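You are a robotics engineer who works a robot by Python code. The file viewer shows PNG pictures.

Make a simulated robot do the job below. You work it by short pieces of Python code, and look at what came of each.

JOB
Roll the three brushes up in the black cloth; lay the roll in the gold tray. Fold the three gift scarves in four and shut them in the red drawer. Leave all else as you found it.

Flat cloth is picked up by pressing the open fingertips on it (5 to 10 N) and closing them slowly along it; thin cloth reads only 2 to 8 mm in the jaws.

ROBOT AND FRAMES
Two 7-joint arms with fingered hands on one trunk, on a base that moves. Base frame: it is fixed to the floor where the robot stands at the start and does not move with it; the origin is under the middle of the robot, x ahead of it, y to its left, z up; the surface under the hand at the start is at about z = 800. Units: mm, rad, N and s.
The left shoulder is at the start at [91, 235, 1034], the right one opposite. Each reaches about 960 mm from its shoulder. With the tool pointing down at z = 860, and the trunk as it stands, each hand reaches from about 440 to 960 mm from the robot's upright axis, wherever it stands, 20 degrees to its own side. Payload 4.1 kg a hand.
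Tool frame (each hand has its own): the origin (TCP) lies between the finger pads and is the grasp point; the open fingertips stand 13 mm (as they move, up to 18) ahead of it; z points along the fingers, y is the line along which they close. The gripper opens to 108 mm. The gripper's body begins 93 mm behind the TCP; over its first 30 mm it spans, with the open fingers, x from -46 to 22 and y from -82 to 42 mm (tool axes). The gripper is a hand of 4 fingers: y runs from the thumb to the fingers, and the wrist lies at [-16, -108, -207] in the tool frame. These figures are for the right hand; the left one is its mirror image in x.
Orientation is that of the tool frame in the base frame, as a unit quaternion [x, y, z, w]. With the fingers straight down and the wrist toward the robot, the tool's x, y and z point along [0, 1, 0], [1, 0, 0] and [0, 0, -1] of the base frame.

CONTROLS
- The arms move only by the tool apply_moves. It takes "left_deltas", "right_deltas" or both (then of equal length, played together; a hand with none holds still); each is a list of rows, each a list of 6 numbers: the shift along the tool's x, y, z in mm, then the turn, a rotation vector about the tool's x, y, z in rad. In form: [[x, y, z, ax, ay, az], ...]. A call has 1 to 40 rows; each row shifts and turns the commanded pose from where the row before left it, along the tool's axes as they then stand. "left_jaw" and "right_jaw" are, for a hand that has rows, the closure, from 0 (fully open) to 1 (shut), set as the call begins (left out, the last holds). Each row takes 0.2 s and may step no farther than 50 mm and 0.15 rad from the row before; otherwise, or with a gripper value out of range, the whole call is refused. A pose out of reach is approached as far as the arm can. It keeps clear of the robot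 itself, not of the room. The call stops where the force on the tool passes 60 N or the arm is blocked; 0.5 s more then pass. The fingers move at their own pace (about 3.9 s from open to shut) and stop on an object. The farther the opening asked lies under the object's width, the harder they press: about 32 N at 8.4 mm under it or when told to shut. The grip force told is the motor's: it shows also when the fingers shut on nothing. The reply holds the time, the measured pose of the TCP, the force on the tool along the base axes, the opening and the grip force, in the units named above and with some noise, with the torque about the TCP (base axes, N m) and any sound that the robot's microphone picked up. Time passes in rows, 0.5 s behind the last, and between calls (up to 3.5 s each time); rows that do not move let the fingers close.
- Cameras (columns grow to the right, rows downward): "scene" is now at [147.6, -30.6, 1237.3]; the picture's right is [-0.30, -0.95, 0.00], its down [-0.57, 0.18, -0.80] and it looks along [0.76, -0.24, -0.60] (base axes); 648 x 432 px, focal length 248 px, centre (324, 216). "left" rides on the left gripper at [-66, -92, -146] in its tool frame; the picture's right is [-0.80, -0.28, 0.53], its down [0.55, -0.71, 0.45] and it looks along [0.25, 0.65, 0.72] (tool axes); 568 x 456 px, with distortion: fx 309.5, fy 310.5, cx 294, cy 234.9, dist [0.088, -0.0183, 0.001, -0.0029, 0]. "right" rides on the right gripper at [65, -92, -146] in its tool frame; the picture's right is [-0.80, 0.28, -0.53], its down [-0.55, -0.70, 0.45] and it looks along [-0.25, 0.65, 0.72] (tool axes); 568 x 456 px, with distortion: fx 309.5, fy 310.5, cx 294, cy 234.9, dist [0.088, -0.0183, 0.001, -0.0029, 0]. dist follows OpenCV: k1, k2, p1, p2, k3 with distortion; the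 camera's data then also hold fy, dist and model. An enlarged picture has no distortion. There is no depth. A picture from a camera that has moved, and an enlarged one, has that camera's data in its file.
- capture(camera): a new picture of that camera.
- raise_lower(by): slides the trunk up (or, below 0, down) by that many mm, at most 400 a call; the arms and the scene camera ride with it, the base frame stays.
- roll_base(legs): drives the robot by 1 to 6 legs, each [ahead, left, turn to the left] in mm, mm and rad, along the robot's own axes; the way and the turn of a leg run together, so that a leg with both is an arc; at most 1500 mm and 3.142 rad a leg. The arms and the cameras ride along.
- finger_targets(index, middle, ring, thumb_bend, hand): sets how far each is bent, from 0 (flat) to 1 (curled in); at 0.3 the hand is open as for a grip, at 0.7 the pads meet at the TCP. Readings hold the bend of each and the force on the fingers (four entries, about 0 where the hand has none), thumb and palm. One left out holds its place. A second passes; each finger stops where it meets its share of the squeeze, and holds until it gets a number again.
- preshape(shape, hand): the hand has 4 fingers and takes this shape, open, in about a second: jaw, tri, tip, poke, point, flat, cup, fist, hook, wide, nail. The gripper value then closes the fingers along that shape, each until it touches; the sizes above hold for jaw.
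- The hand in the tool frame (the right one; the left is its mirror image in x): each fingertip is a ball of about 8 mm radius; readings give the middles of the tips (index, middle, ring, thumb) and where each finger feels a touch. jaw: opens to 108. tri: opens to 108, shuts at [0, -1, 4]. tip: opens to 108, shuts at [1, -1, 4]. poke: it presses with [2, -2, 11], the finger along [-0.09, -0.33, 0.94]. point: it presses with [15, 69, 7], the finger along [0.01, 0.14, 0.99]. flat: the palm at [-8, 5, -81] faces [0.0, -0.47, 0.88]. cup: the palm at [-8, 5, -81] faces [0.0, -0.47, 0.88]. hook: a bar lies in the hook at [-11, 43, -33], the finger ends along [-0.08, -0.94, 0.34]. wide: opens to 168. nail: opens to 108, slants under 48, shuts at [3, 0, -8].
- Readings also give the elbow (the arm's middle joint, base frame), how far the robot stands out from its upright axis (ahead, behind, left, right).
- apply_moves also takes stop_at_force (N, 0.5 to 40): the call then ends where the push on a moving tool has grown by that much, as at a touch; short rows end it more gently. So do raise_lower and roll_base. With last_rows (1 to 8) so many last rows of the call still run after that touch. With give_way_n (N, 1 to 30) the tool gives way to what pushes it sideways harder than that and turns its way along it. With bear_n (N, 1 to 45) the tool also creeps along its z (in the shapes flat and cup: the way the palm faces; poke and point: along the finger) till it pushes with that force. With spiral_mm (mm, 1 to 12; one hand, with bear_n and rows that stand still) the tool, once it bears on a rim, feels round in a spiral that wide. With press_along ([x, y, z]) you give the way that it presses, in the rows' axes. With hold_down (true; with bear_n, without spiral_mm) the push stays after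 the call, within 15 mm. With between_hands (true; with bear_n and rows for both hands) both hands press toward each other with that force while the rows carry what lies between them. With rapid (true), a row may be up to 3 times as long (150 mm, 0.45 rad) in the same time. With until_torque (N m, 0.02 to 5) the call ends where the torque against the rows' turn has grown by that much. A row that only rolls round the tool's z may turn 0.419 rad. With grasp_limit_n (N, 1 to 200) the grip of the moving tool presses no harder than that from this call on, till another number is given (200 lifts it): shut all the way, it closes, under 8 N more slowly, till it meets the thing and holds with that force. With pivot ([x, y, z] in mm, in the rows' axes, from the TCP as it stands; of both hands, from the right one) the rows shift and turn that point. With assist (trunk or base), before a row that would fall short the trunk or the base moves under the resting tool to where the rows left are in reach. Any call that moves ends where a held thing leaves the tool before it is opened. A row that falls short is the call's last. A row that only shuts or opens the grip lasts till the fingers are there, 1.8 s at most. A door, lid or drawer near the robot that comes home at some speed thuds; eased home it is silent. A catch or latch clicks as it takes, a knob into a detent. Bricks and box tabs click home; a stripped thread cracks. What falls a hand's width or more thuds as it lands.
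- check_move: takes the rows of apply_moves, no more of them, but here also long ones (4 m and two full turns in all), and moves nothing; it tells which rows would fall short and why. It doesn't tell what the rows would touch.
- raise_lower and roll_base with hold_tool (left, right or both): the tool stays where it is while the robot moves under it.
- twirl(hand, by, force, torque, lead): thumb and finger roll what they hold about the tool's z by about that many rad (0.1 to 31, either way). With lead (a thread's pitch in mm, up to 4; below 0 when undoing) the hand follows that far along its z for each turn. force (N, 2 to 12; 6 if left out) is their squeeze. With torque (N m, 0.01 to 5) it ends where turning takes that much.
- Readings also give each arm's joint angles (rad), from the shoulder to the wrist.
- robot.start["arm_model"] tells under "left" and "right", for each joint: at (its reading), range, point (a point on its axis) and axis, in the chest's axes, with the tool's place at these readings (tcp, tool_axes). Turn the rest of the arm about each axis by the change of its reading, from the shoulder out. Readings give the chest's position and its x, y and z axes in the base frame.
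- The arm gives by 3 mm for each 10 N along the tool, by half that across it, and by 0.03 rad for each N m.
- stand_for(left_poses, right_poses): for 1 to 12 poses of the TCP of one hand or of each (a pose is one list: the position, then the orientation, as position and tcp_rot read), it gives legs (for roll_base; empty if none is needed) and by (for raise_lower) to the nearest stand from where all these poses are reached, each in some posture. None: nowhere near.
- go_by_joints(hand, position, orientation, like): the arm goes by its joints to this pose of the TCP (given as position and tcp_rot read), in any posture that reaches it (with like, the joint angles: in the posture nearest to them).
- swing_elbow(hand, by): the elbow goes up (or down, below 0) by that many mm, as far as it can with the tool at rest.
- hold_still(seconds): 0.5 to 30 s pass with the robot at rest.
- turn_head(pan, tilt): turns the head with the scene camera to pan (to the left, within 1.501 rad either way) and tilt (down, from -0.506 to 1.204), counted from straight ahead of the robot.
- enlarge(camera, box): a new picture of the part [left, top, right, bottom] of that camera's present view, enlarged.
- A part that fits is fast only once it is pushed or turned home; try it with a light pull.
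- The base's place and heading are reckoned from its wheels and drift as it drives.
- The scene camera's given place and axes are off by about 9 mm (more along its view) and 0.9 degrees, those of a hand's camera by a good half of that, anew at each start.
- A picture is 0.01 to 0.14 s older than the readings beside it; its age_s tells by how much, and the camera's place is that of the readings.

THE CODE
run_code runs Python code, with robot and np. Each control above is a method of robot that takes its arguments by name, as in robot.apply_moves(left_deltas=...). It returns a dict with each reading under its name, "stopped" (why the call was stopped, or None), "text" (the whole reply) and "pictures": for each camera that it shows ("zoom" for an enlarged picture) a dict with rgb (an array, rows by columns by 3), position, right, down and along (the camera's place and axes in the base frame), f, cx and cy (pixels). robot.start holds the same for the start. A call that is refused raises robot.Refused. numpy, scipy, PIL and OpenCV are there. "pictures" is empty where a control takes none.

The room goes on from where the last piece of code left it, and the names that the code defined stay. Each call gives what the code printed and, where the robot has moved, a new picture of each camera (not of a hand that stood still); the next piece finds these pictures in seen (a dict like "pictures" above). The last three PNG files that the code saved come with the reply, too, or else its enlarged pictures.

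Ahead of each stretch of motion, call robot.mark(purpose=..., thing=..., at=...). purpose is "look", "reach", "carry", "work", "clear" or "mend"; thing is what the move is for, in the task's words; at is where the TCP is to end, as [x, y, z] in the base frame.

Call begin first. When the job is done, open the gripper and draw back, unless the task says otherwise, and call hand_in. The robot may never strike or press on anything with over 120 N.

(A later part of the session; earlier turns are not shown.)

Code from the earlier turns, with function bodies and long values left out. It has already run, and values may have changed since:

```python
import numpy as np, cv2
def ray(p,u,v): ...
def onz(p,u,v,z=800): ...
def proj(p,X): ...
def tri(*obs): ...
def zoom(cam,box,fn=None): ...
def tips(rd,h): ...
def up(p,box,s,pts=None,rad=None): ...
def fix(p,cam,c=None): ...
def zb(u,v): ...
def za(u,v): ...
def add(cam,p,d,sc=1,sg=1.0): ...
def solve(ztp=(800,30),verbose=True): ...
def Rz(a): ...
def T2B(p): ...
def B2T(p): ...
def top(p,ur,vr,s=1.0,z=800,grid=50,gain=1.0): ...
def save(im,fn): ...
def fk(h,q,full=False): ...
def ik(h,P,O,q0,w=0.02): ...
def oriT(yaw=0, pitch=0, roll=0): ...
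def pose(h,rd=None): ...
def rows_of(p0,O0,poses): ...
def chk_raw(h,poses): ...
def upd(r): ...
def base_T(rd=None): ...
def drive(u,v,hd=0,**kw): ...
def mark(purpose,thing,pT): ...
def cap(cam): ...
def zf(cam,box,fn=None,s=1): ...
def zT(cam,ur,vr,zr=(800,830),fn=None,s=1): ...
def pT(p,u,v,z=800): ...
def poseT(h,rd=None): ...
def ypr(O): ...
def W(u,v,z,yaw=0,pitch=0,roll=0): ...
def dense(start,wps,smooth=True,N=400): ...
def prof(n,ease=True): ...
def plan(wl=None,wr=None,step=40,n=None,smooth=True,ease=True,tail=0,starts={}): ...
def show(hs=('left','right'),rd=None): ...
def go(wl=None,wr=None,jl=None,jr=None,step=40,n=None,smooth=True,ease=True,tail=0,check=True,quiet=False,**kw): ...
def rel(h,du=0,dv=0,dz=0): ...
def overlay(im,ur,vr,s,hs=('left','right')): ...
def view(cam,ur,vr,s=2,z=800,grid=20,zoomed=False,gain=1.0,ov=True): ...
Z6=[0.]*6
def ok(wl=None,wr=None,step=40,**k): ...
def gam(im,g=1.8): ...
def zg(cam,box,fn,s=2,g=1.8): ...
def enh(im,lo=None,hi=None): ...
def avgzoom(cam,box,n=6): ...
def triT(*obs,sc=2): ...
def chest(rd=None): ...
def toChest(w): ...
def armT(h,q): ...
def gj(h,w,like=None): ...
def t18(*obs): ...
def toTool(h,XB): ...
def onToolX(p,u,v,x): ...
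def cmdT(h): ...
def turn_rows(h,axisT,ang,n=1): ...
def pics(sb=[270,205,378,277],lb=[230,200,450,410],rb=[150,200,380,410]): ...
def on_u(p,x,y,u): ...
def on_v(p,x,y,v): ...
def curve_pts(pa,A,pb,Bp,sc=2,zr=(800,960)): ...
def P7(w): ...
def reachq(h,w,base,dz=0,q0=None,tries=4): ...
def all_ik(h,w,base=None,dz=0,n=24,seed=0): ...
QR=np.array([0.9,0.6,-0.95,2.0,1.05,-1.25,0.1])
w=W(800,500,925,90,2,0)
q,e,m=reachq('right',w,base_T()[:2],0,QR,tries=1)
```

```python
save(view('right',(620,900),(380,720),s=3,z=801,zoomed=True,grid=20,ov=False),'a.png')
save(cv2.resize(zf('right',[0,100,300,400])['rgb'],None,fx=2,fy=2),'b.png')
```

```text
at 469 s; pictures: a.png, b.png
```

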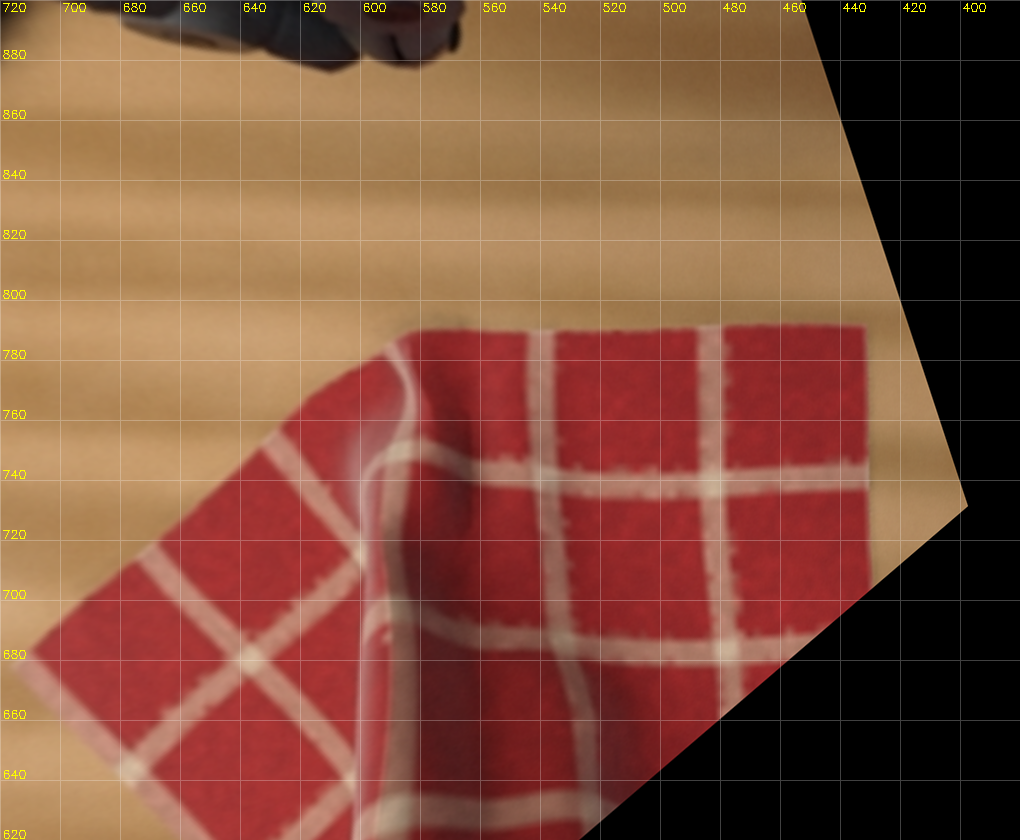

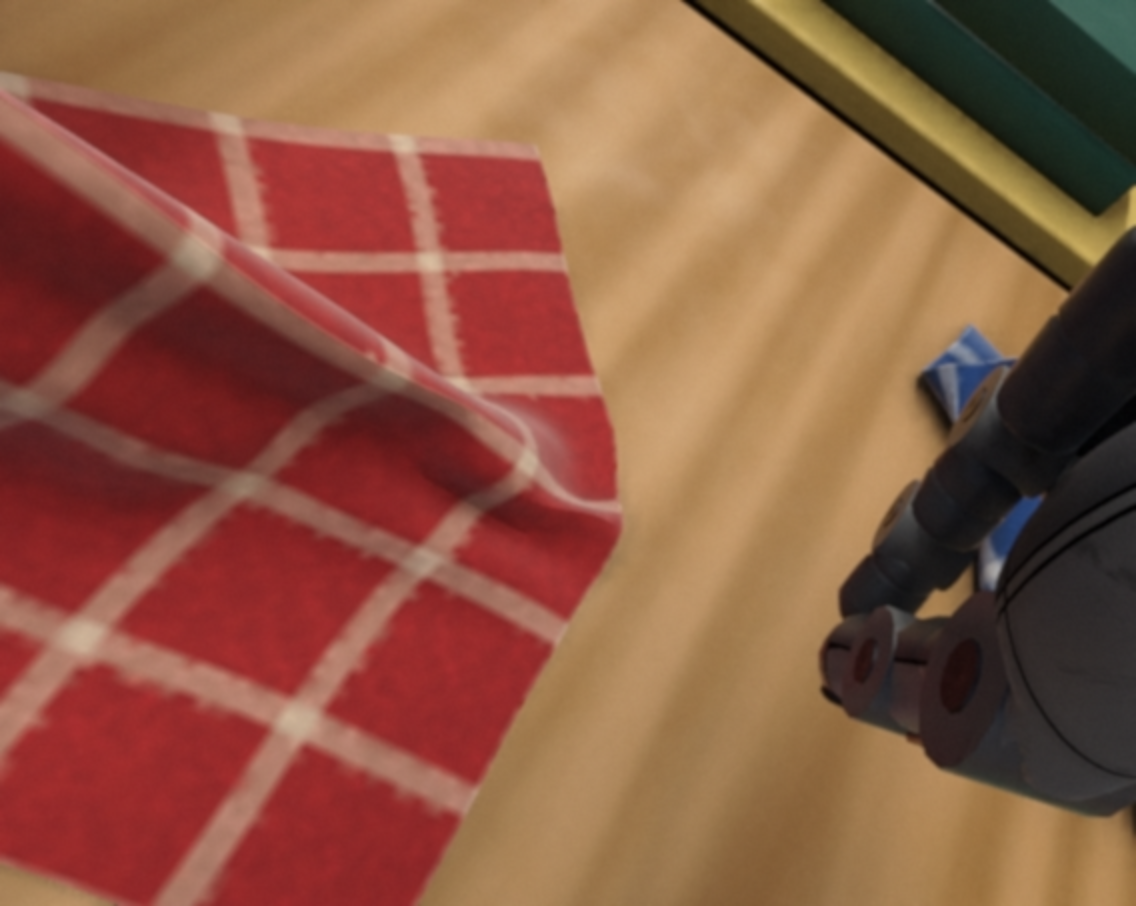

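```python
mark('mend','red scarf: far end of its middle line',[760,583,813])
r=go([W(541,508,952,-84,.5,0)],[W(790,560,900,100,.5,0),W(762,584,845,108,.5,0),W(761,584,825,108,.5,0),W(761,584,811.5,108,.5,0)],jr=.60,n=12,tail=2)
save(zf('right',[100,150,400,420])['rgb'],'b.png')
r=upd(robot.apply_moves(right_deltas=[Z6]*11,right_jaw=1.0,grasp_limit_n=25));show(['right'])
r=go(None,[W(762,583,835,108,.5,0)],n=4,tail=2)
save(cv2.resize(zf('right',[100,150,400,420])['rgb'],None,fx=1.5,fy=1.5),'c.png')
```

```text
left [540.3 507.8 952.4] ypr [-84.2   0.6   0.1] F [ 1.  -0.6  0.6] gap 0.0 grip 25.2 ff [0.0, 0.0, 0.1, 0.0, 0.0, 0.0] tipz [ 948.1 1016.  1023.3  948.9]
right [761.4 584.2 814.4] ypr [108.    0.3  -0.3] F [-2.1 -2.2  7.3] gap 42.0 grip 0.1 ff [0.0, 0.0, 0.0, 0.1, 0.1, 0.0] tipz [811.  864.8 875.1 810.8]
right [761.7 584.3 814.4] ypr [108.    0.5  -0.3] F [-0.5 -1.  10.2] gap 0.0 grip 25.0 ff [0.1, 0.1, 0.0, 0.0, 0.0, 0.1] tipz [810.  876.7 885.8 812.2]
right [762.  582.8 831.2] ypr [108.    0.6   0.3] F [-2.2 -1.2  0.3] gap 0.0 grip 24.6 ff [0.0, 0.1, 0.0, 0.0, 0.0, 0.0] tipz [825.8 893.4 902.3 829. ]
at 478 s; pictures: scene, right, left, b.png, c.png
```

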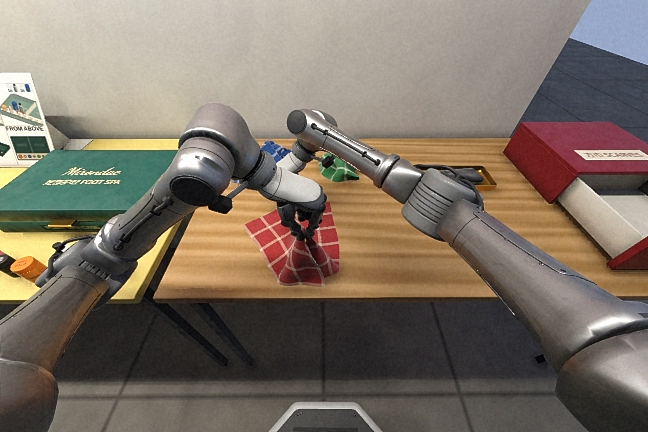

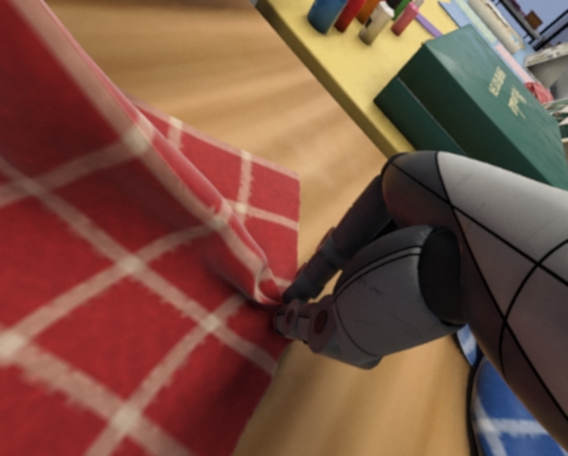

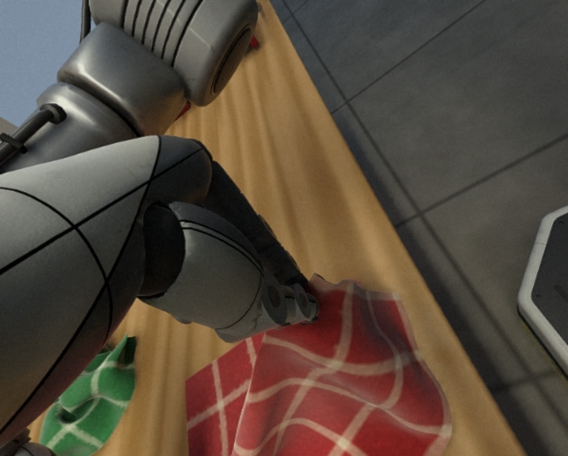

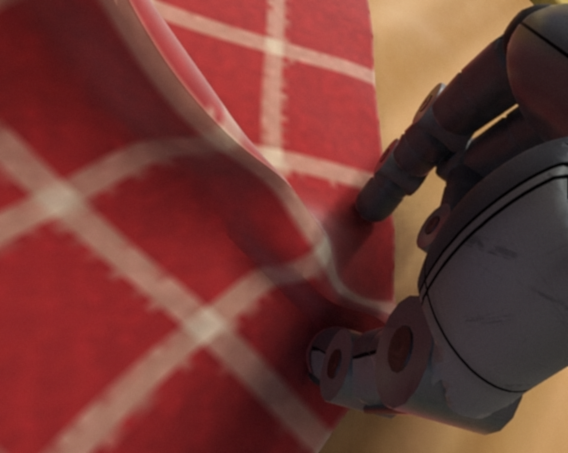

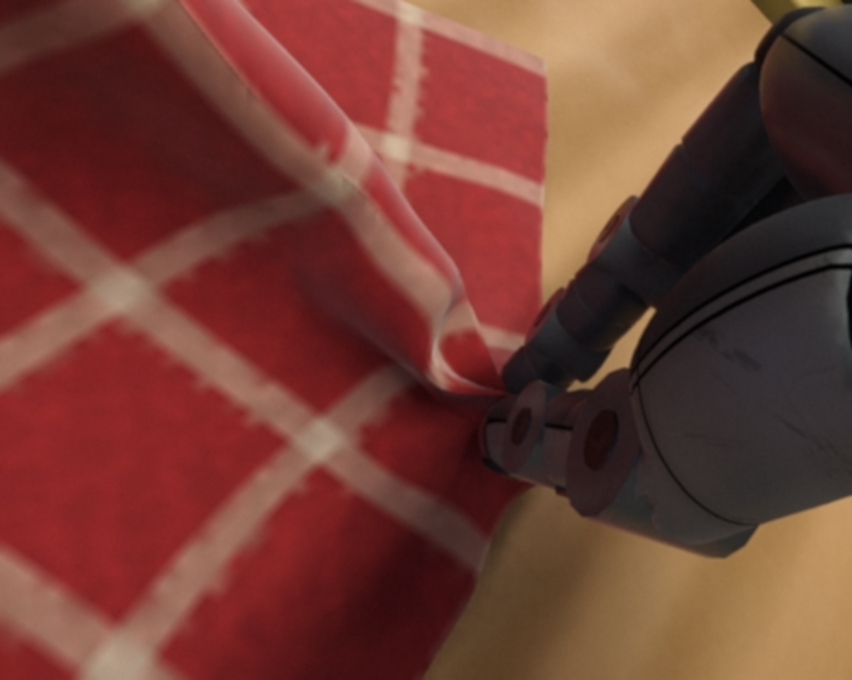

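```python
mark('work','red scarf: first fold',[808,508,970])
r=go([W(540,508,970,-90,.5,0)],[W(790,560,890,101,.5,0),W(805,526,945,94,.5,0),W(809,508,971,90,.5,0)],n=12,tail=1)
zT('scene',(480,880),(380,700),(800,980),'a.png',2)
```

```text
left [540.8 507.9 969.7] ypr [-89.6   0.7  -0.1] F [-0.4 -1.7 -0.7] gap 0.0 grip 24.8 ff [0.0, 0.0, 0.0, 0.0, 0.0, 0.1] tipz [ 965.5 1033.2 1040.5  966.2]
right [808.7 507.4 971.1] ypr [90.1  0.2 -0.1] F [-1.2 -2.1  0.6] gap 0.0 grip 25.3 ff [0.1, 0.0, 0.0, 0.0, 0.1, 0.0] tipz [ 965.5 1033.4 1042.4  969. ]
at 481 s; pictures: scene, right, left, a.png
```

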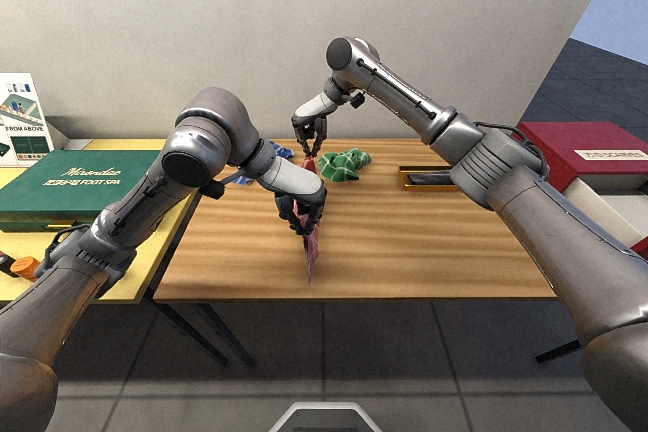

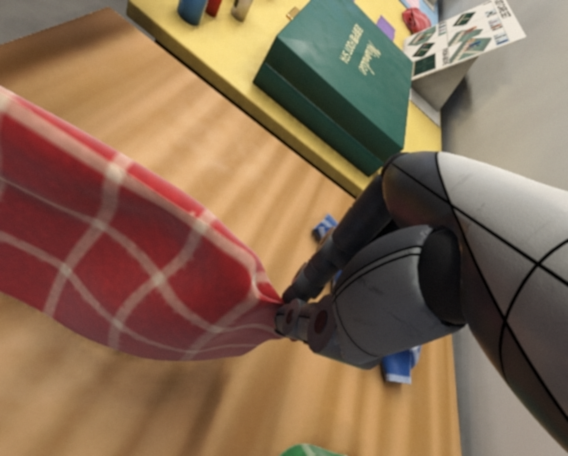

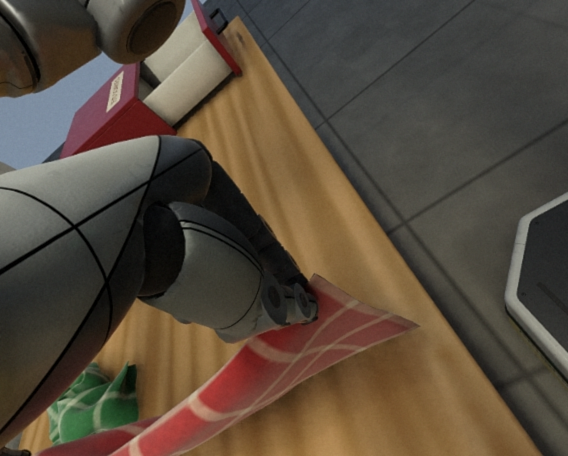

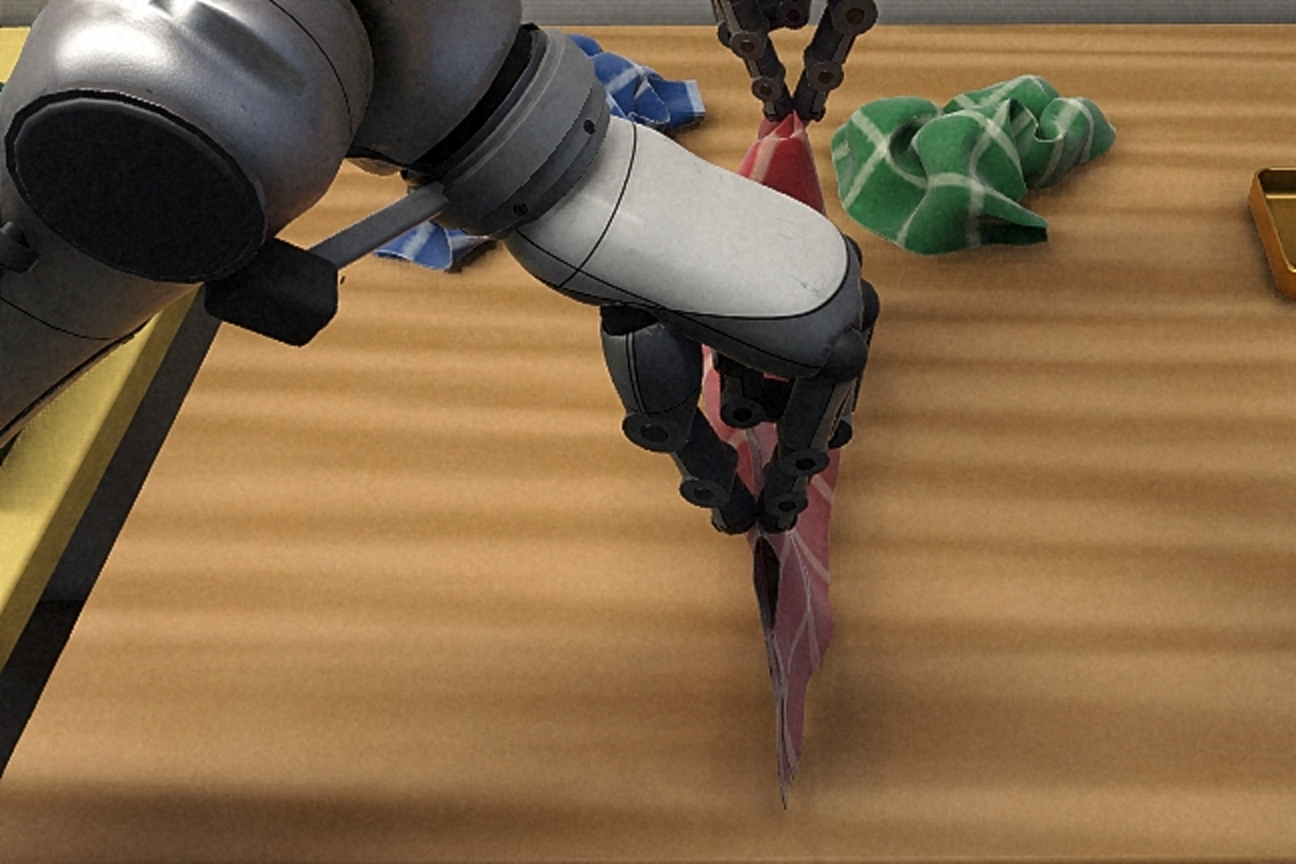

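```python
mark('work','red scarf: first fold',[540,285,816])
P=[(460,958),(400,927),(340,876),(295,831),(285,817)]
r=go([W(540,v,z,-90,.5,0) for v,z in P],[W(812,v,z+1,90,.5,0) for v,z in P],n=18,tail=1)
save(view('scene',(470,900),(180,560),s=2.2,z=803,zoomed=True,grid=20),'b.png')
```

```text
left [539.5 285.5 816.5] ypr [-90.1   0.2   0.3] F [ 0.4 -1.  -0.1] gap 0.0 grip 24.8 ff [0.0, 0.1, 0.0, 0.1, 0.1, 0.1] tipz [812.2 880.1 887.5 813.1]
right [811.9 286.  816.9] ypr [90.   1.  -0.2] F [-0.1 -2.3  2.1] gap 0.0 grip 24.9 ff [0.0, 0.1, 0.0, 0.1, 0.0, 0.1] tipz [811.4 879.2 888.2 814.6]
at 487 s; pictures: scene, right, left, b.png
```

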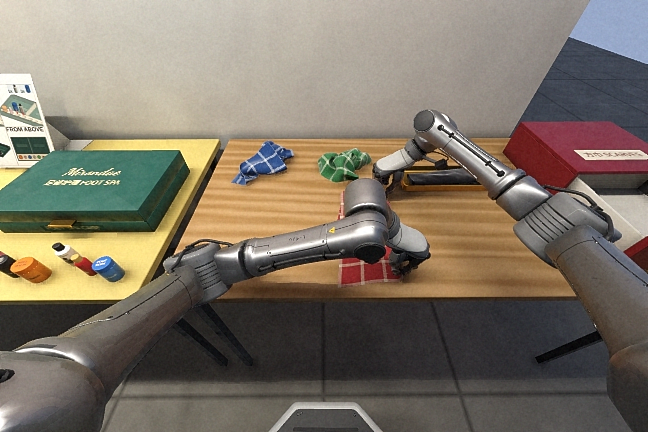

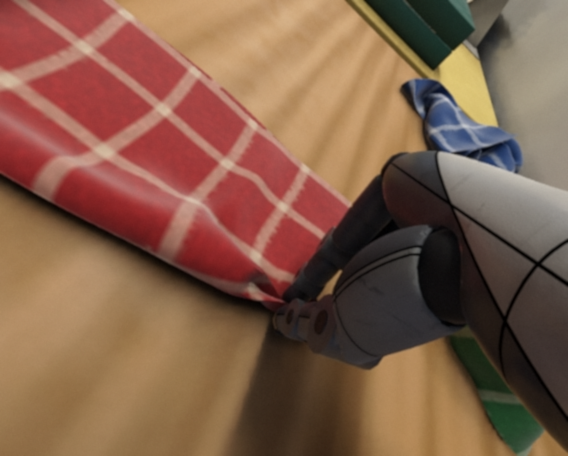

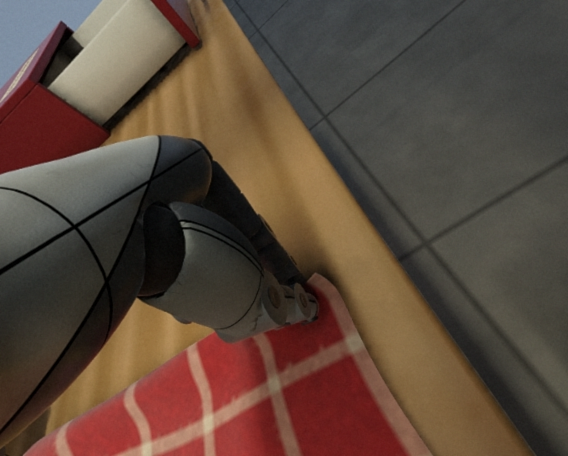

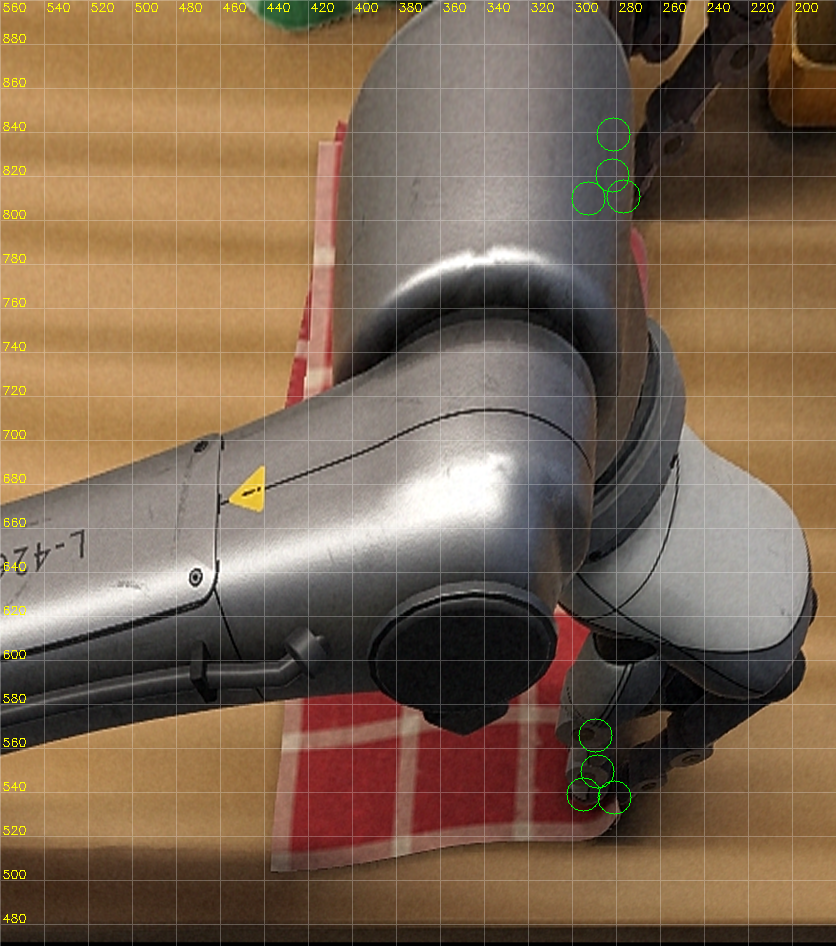

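```python
mark('clear','red scarf',[600,480,900])
r=go([W(540,266,817,-90,.5,0)],[W(812,267,817.5,90,.5,0)],jl=.63,jr=.63,n=7,ease=False,quiet=True)
wl=[W(540,243,818,-90,.5,0),W(541,245,850,-88,1,0),W(590,380,915,-55,2,0),W(660,500,915,-12,2,0)]
wr=[W(812,244,819,90,.5,0),W(808,236,855,88,1,0),W(750,205,915,55,2,0),W(670,200,915,12,2,0)]
r=go(wl,wr,n=16,tail=1)
save(view('scene',(470,900),(180,560),s=2.2,z=803,zoomed=True,grid=20),'b.png')
zT('scene',(480,880),(230,480),(800,830),'a.png',2)
```

```text
left [660.9 499.7 914.7] ypr [-12.    1.7   0. ] F [-1.  -0.6  0.8] gap 41.6 grip 0.0 ff [0.1, 0.0, 0.0, 0.0, 0.1, 0.1] tipz [911.5 964.8 973.9 910.9]
right [670.3 199.5 916.1] ypr [12.   1.5 -0.1] F [-0.8 -2.8  0.3] gap 41.1 grip 0.1 ff [0.0, 0.0, 0.0, 0.0, 0.0, 0.0] tipz [912.4 966.9 975.8 912.8]
at 492 s; pictures: scene, right, left, b.png, a.png
```

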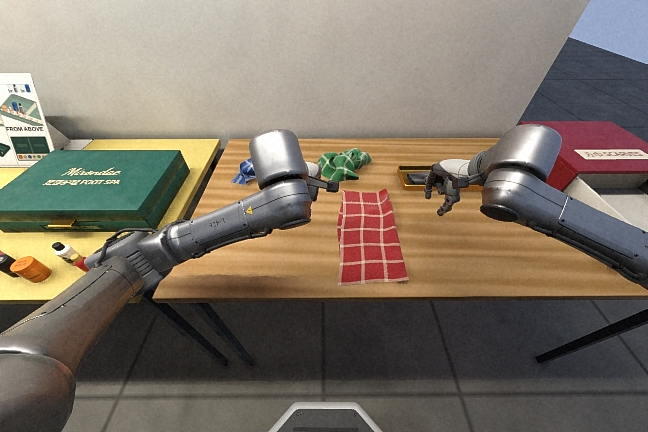

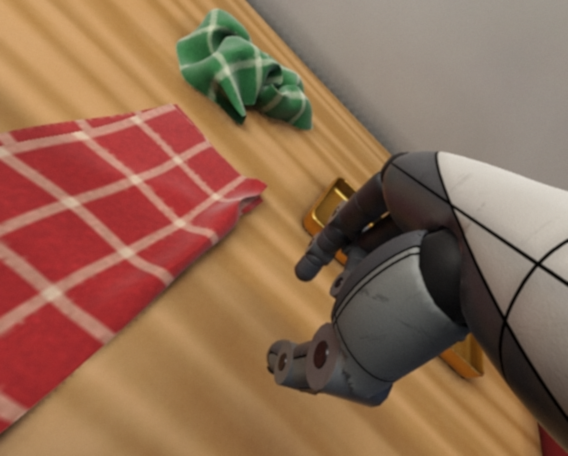

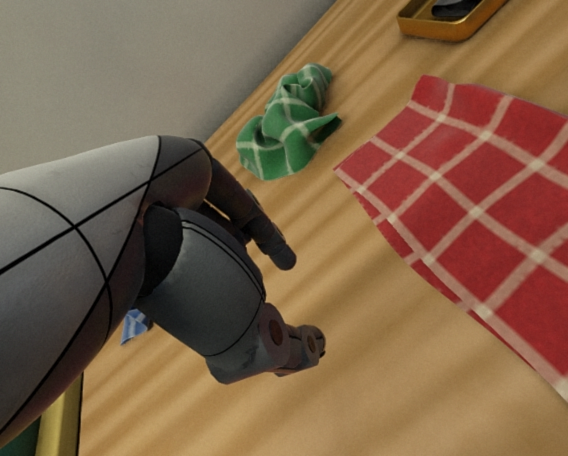

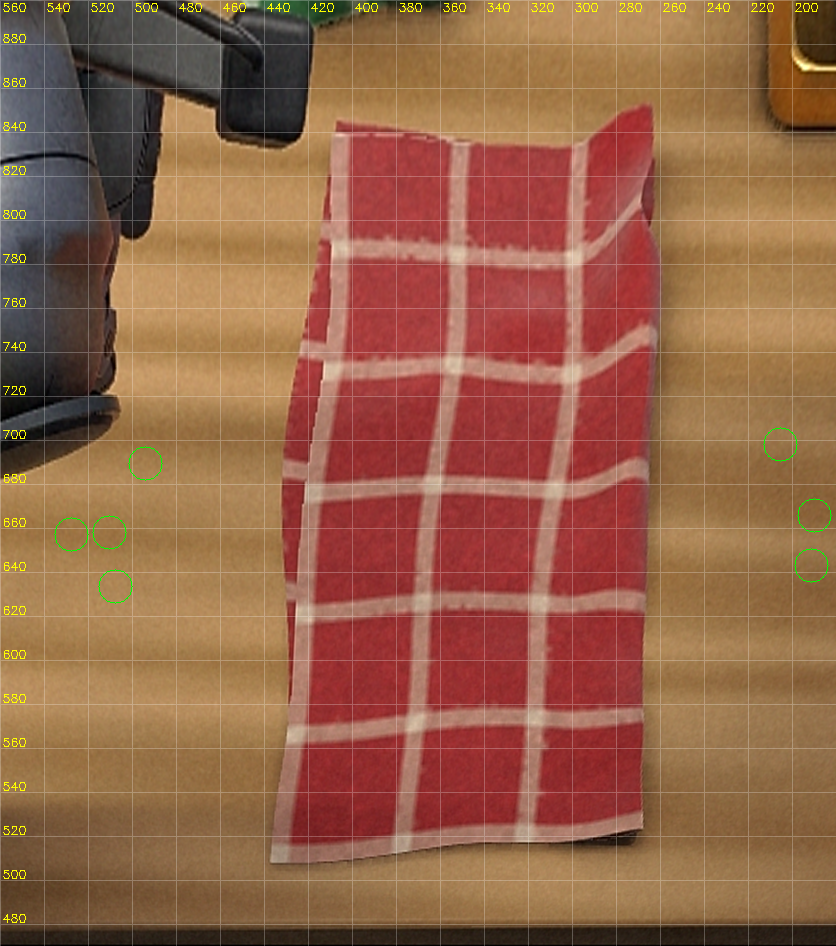

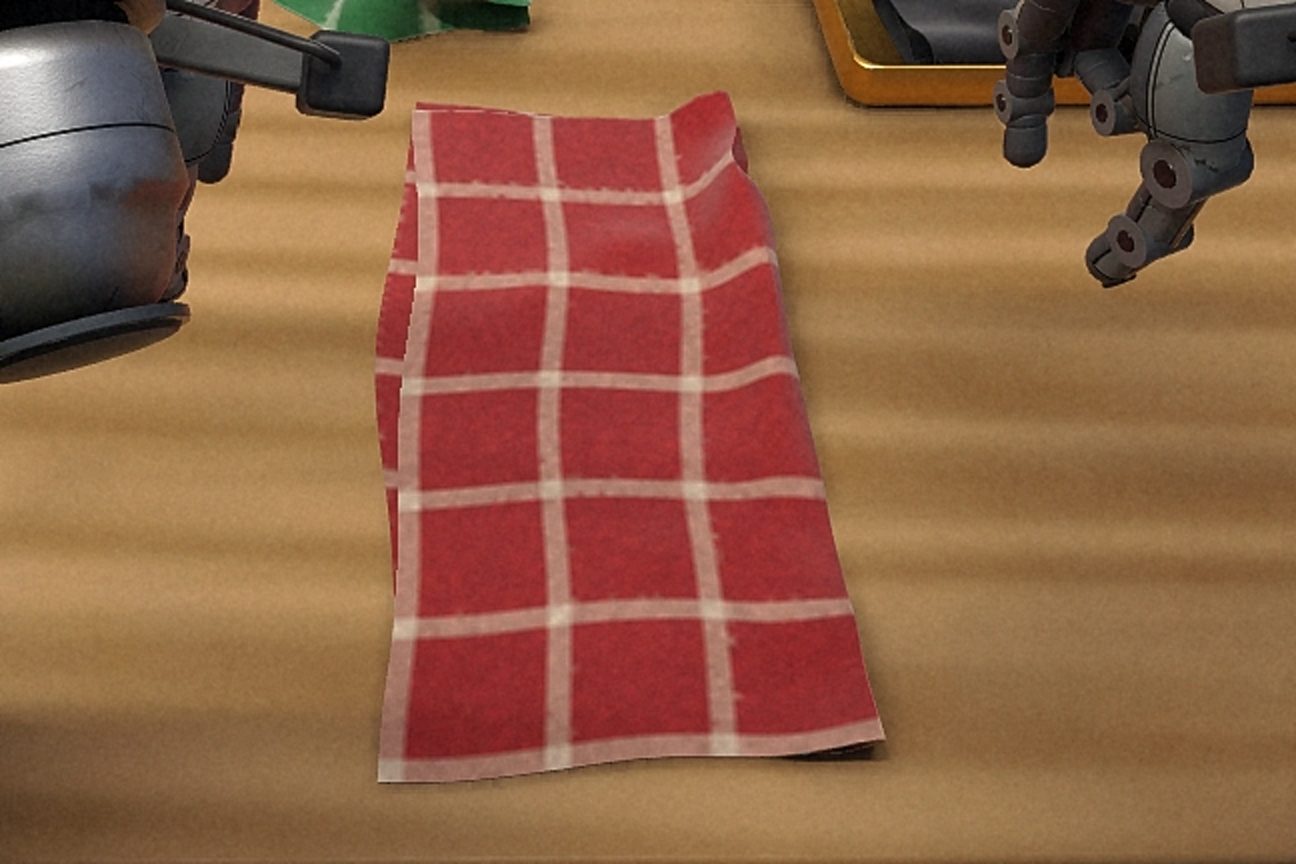

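```python
def pinch_pics(fn='b.png'):
    save(np.hstack([zf('left',[180,170,450,440])['rgb'],zf('right',[120,170,390,440])['rgb']]),fn)
mark('reach','red scarf: middle line of the half',[677,400,813])
wl=[W(675,420,865,-8,.5,-6),W(677,401,830,-8,.5,-6),W(677,401,811,-8,.5,-6)]
wr=[W(674,272,865,8,.5,6),W(675,289,831,8,.5,6),W(675,289,812.3,8,.5,6)]
print(ok(wl,wr))
r=go(wl,wr,jl=.56,jr=.56,n=11,tail=2)
pinch_pics('a.png')
r=upd(robot.apply_moves(left_deltas=[Z6]*12,right_deltas=[Z6]*12,left_jaw=1.0,right_jaw=1.0,grasp_limit_n=25));show()
r=go([W(677,400,836,-8,.5,-6)],[W(675,290,837,8,.5,6)],n=5,tail=2)
pinch_pics('b.png')
```

```text
(True, 'every row is in reach')
left [676.2 401.  813.2] ypr [-8.   0.5 -5.9] F [1.  0.  5.3] gap 48.2 grip 0.0 ff [0.0, 0.1, 0.1, 0.0, 0.0, 0.1] tipz [809.3 862.1 869.6 809.7]
right [675.2 289.9 814.5] ypr [8.1 0.6 6.1] F [-1.5 -1.5  6. ] gap 48.2 grip 0.0 ff [0.0, 0.0, 0.1, 0.0, 0.0, 0.1] tipz [810.8 862.9 871.1 811.6]
left [675.9 400.9 813.4] ypr [-8.   0.6 -6. ] F [-0.  -0.6  5.7] gap 0.0 grip 25.3 ff [0.0, 0.0, 0.0, 0.0, 0.0, 0.1] tipz [809.8 875.  881.7 810. ]
right [675.2 289.4 814.7] ypr [8.1 0.7 6.1] F [-3.2 -1.9  6.6] gap 0.0 grip 25.8 ff [0.0, 0.0, 0.1, 0.0, 0.0, 0.0] tipz [811.4 875.4 882.1 810.5]
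left [677.9 400.  834.1] ypr [-8.   0.5 -5.9] F [0.7 0.  0.1] gap 0.0 grip 2.9 ff [0.0, 0.0, 0.0, 0.1, 0.1, 0.0] tipz [830.5 888.  895.3 830.2]
right [675.1 290.2 834.2] ypr [8.1 0.7 6.1] F [-0.8 -2.2  1.4] gap 0.0 grip 25.0 ff [0.1, 0.0, 0.0, 0.0, 0.1, 0.0] tipz [830.9 894.9 901.6 830. ]
at 503 s; pictures: scene, right, left, a.png, b.png
```

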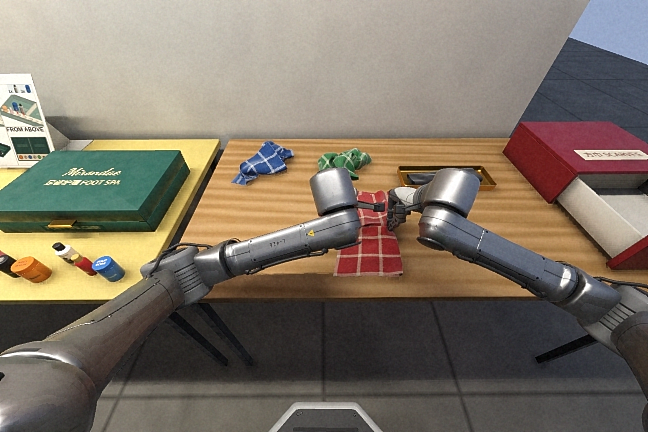

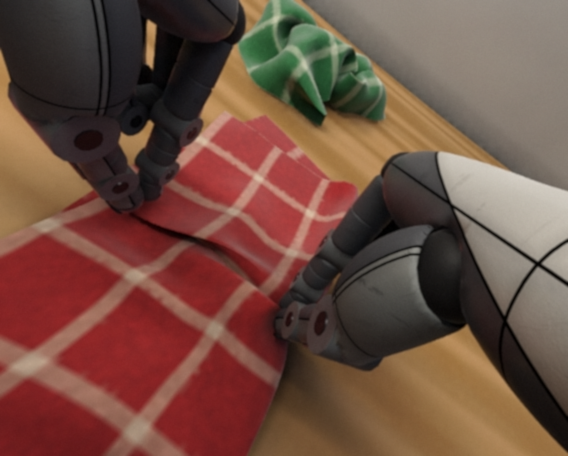

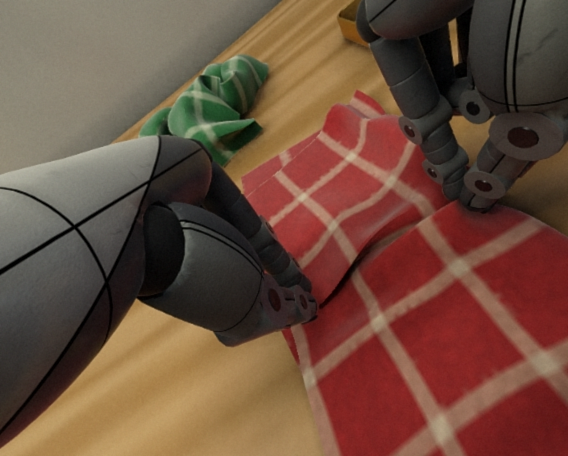

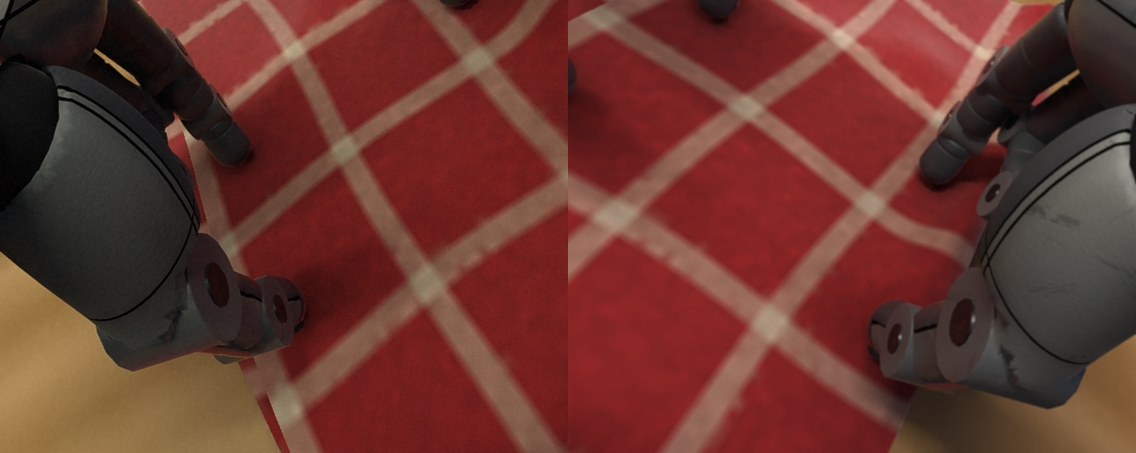

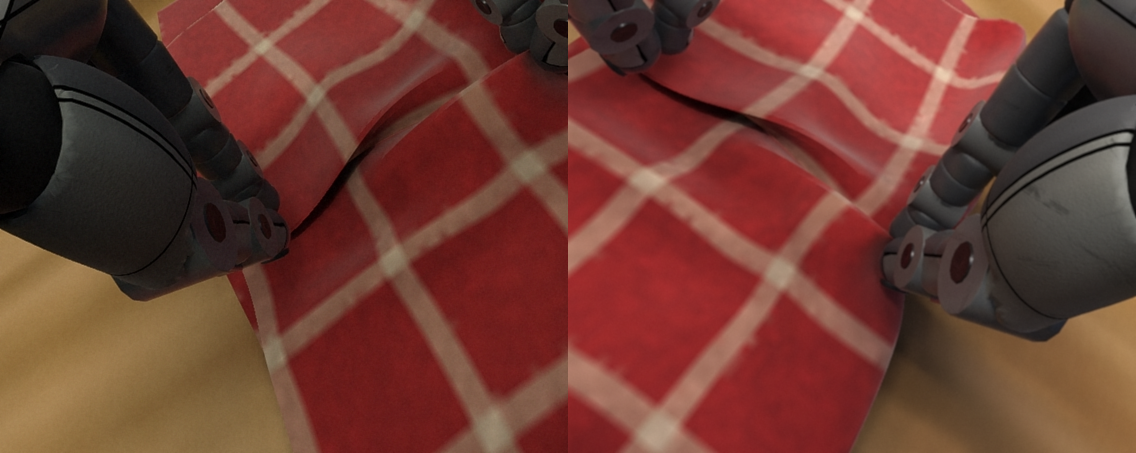

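```python
save(view('right',(560,860),(230,470),s=3,z=804,zoomed=True,grid=20),'a.png')
save(view('left',(560,860),(230,470),s=3,z=804,zoomed=True,grid=20),'b.png')
save(cv2.resize(zf('right',[20,80,360,350])['rgb'],None,fx=2,fy=2,interpolation=cv2.INTER_CUBIC),'c.png')
```

```text
at 504 s; pictures: a.png, b.png, c.png
```

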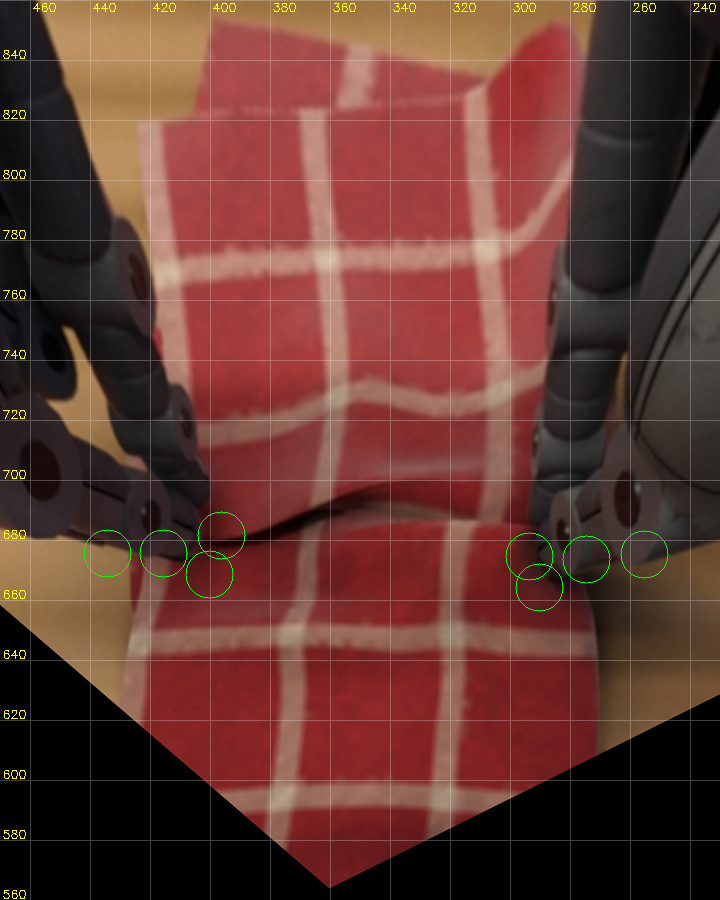

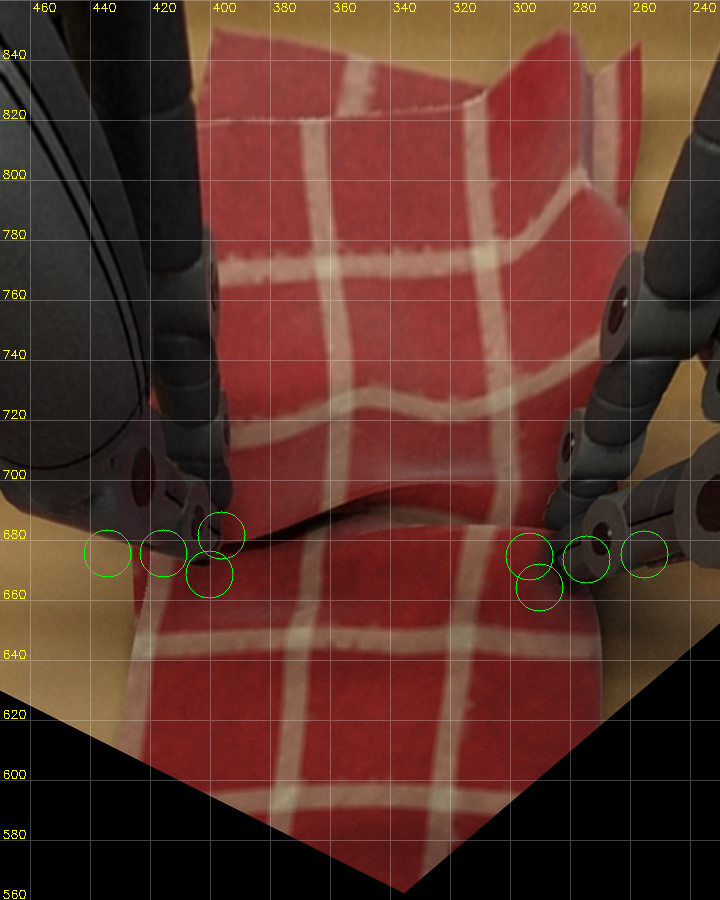

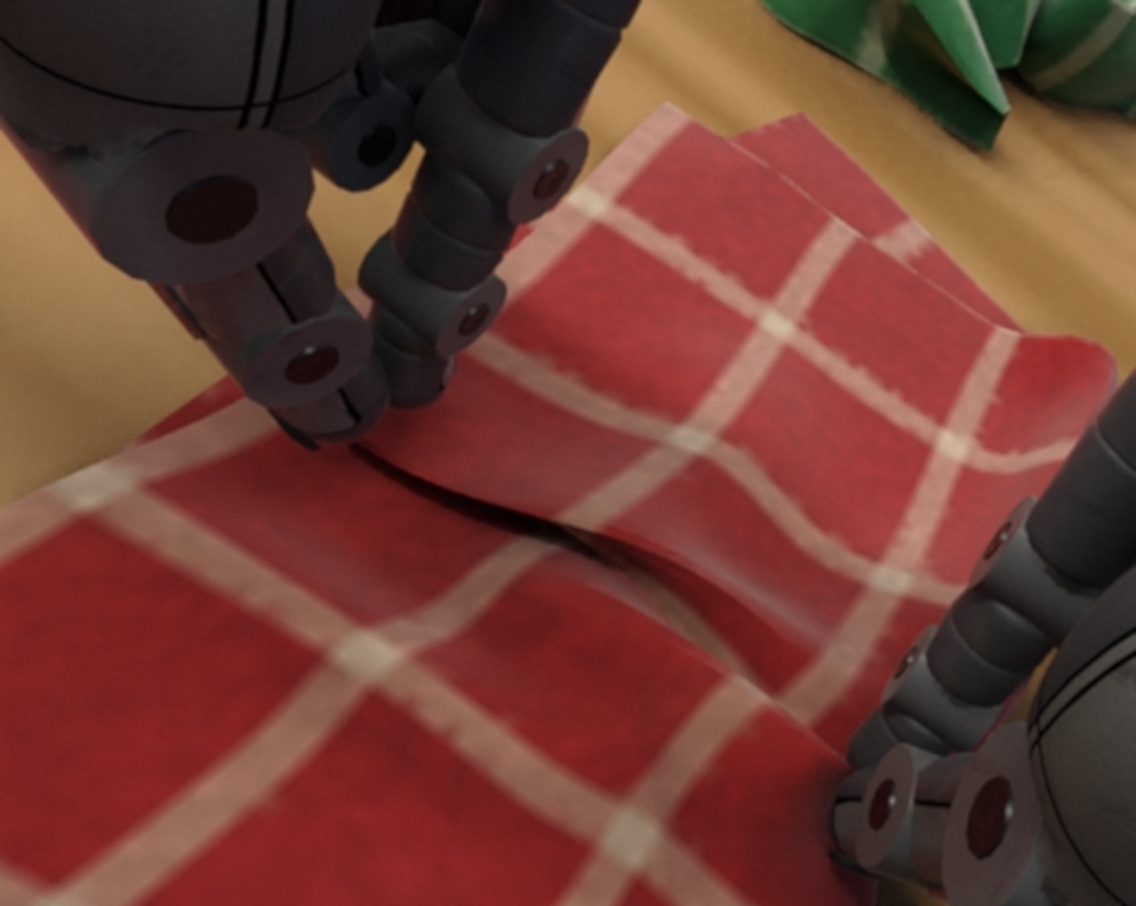

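```python
mark('mend','red scarf: raise its middle line',[676,325,905])
wl=[W(677,425,850,-6,.5,-14),W(677,470,865,-3,.5,-30)]
wr=[W(675,298,866,6,.5,-4),W(676,322,905,3,.5,-20)]
print(ok(wl,wr))
r=go(wl,wr,jl=.72,n=12,tail=1)
save(cv2.resize(zf('left',[200,60,568,400])['rgb'],None,fx=2,fy=2,interpolation=cv2.INTER_CUBIC),'a.png')
save(cv2.resize(zf('right',[0,120,400,456])['rgb'],None,fx=2,fy=2,interpolation=cv2.INTER_CUBIC),'b.png')
```

```text
(True, 'every row is in reach')
left [677.3 470.1 864.3] ypr [ -3.2   0.6 -30.1] F [-0.4  0.3  0.2] gap 31.0 grip 0.1 ff [0.0, 0.0, 0.1, 0.1, 0.0, 0.0] tipz [860.6 904.3 902.1 861.2]
right [676.7 322.3 905.7] ypr [  3.    0.2 -20.4] F [-2.4 -1.4  1.2] gap 0.0 grip 25.2 ff [0.1, 0.1, 0.0, 0.0, 0.0, 0.0] tipz [901.3 966.9 981.5 901.8]
at 508 s; pictures: scene, right, left, a.png, b.png
```

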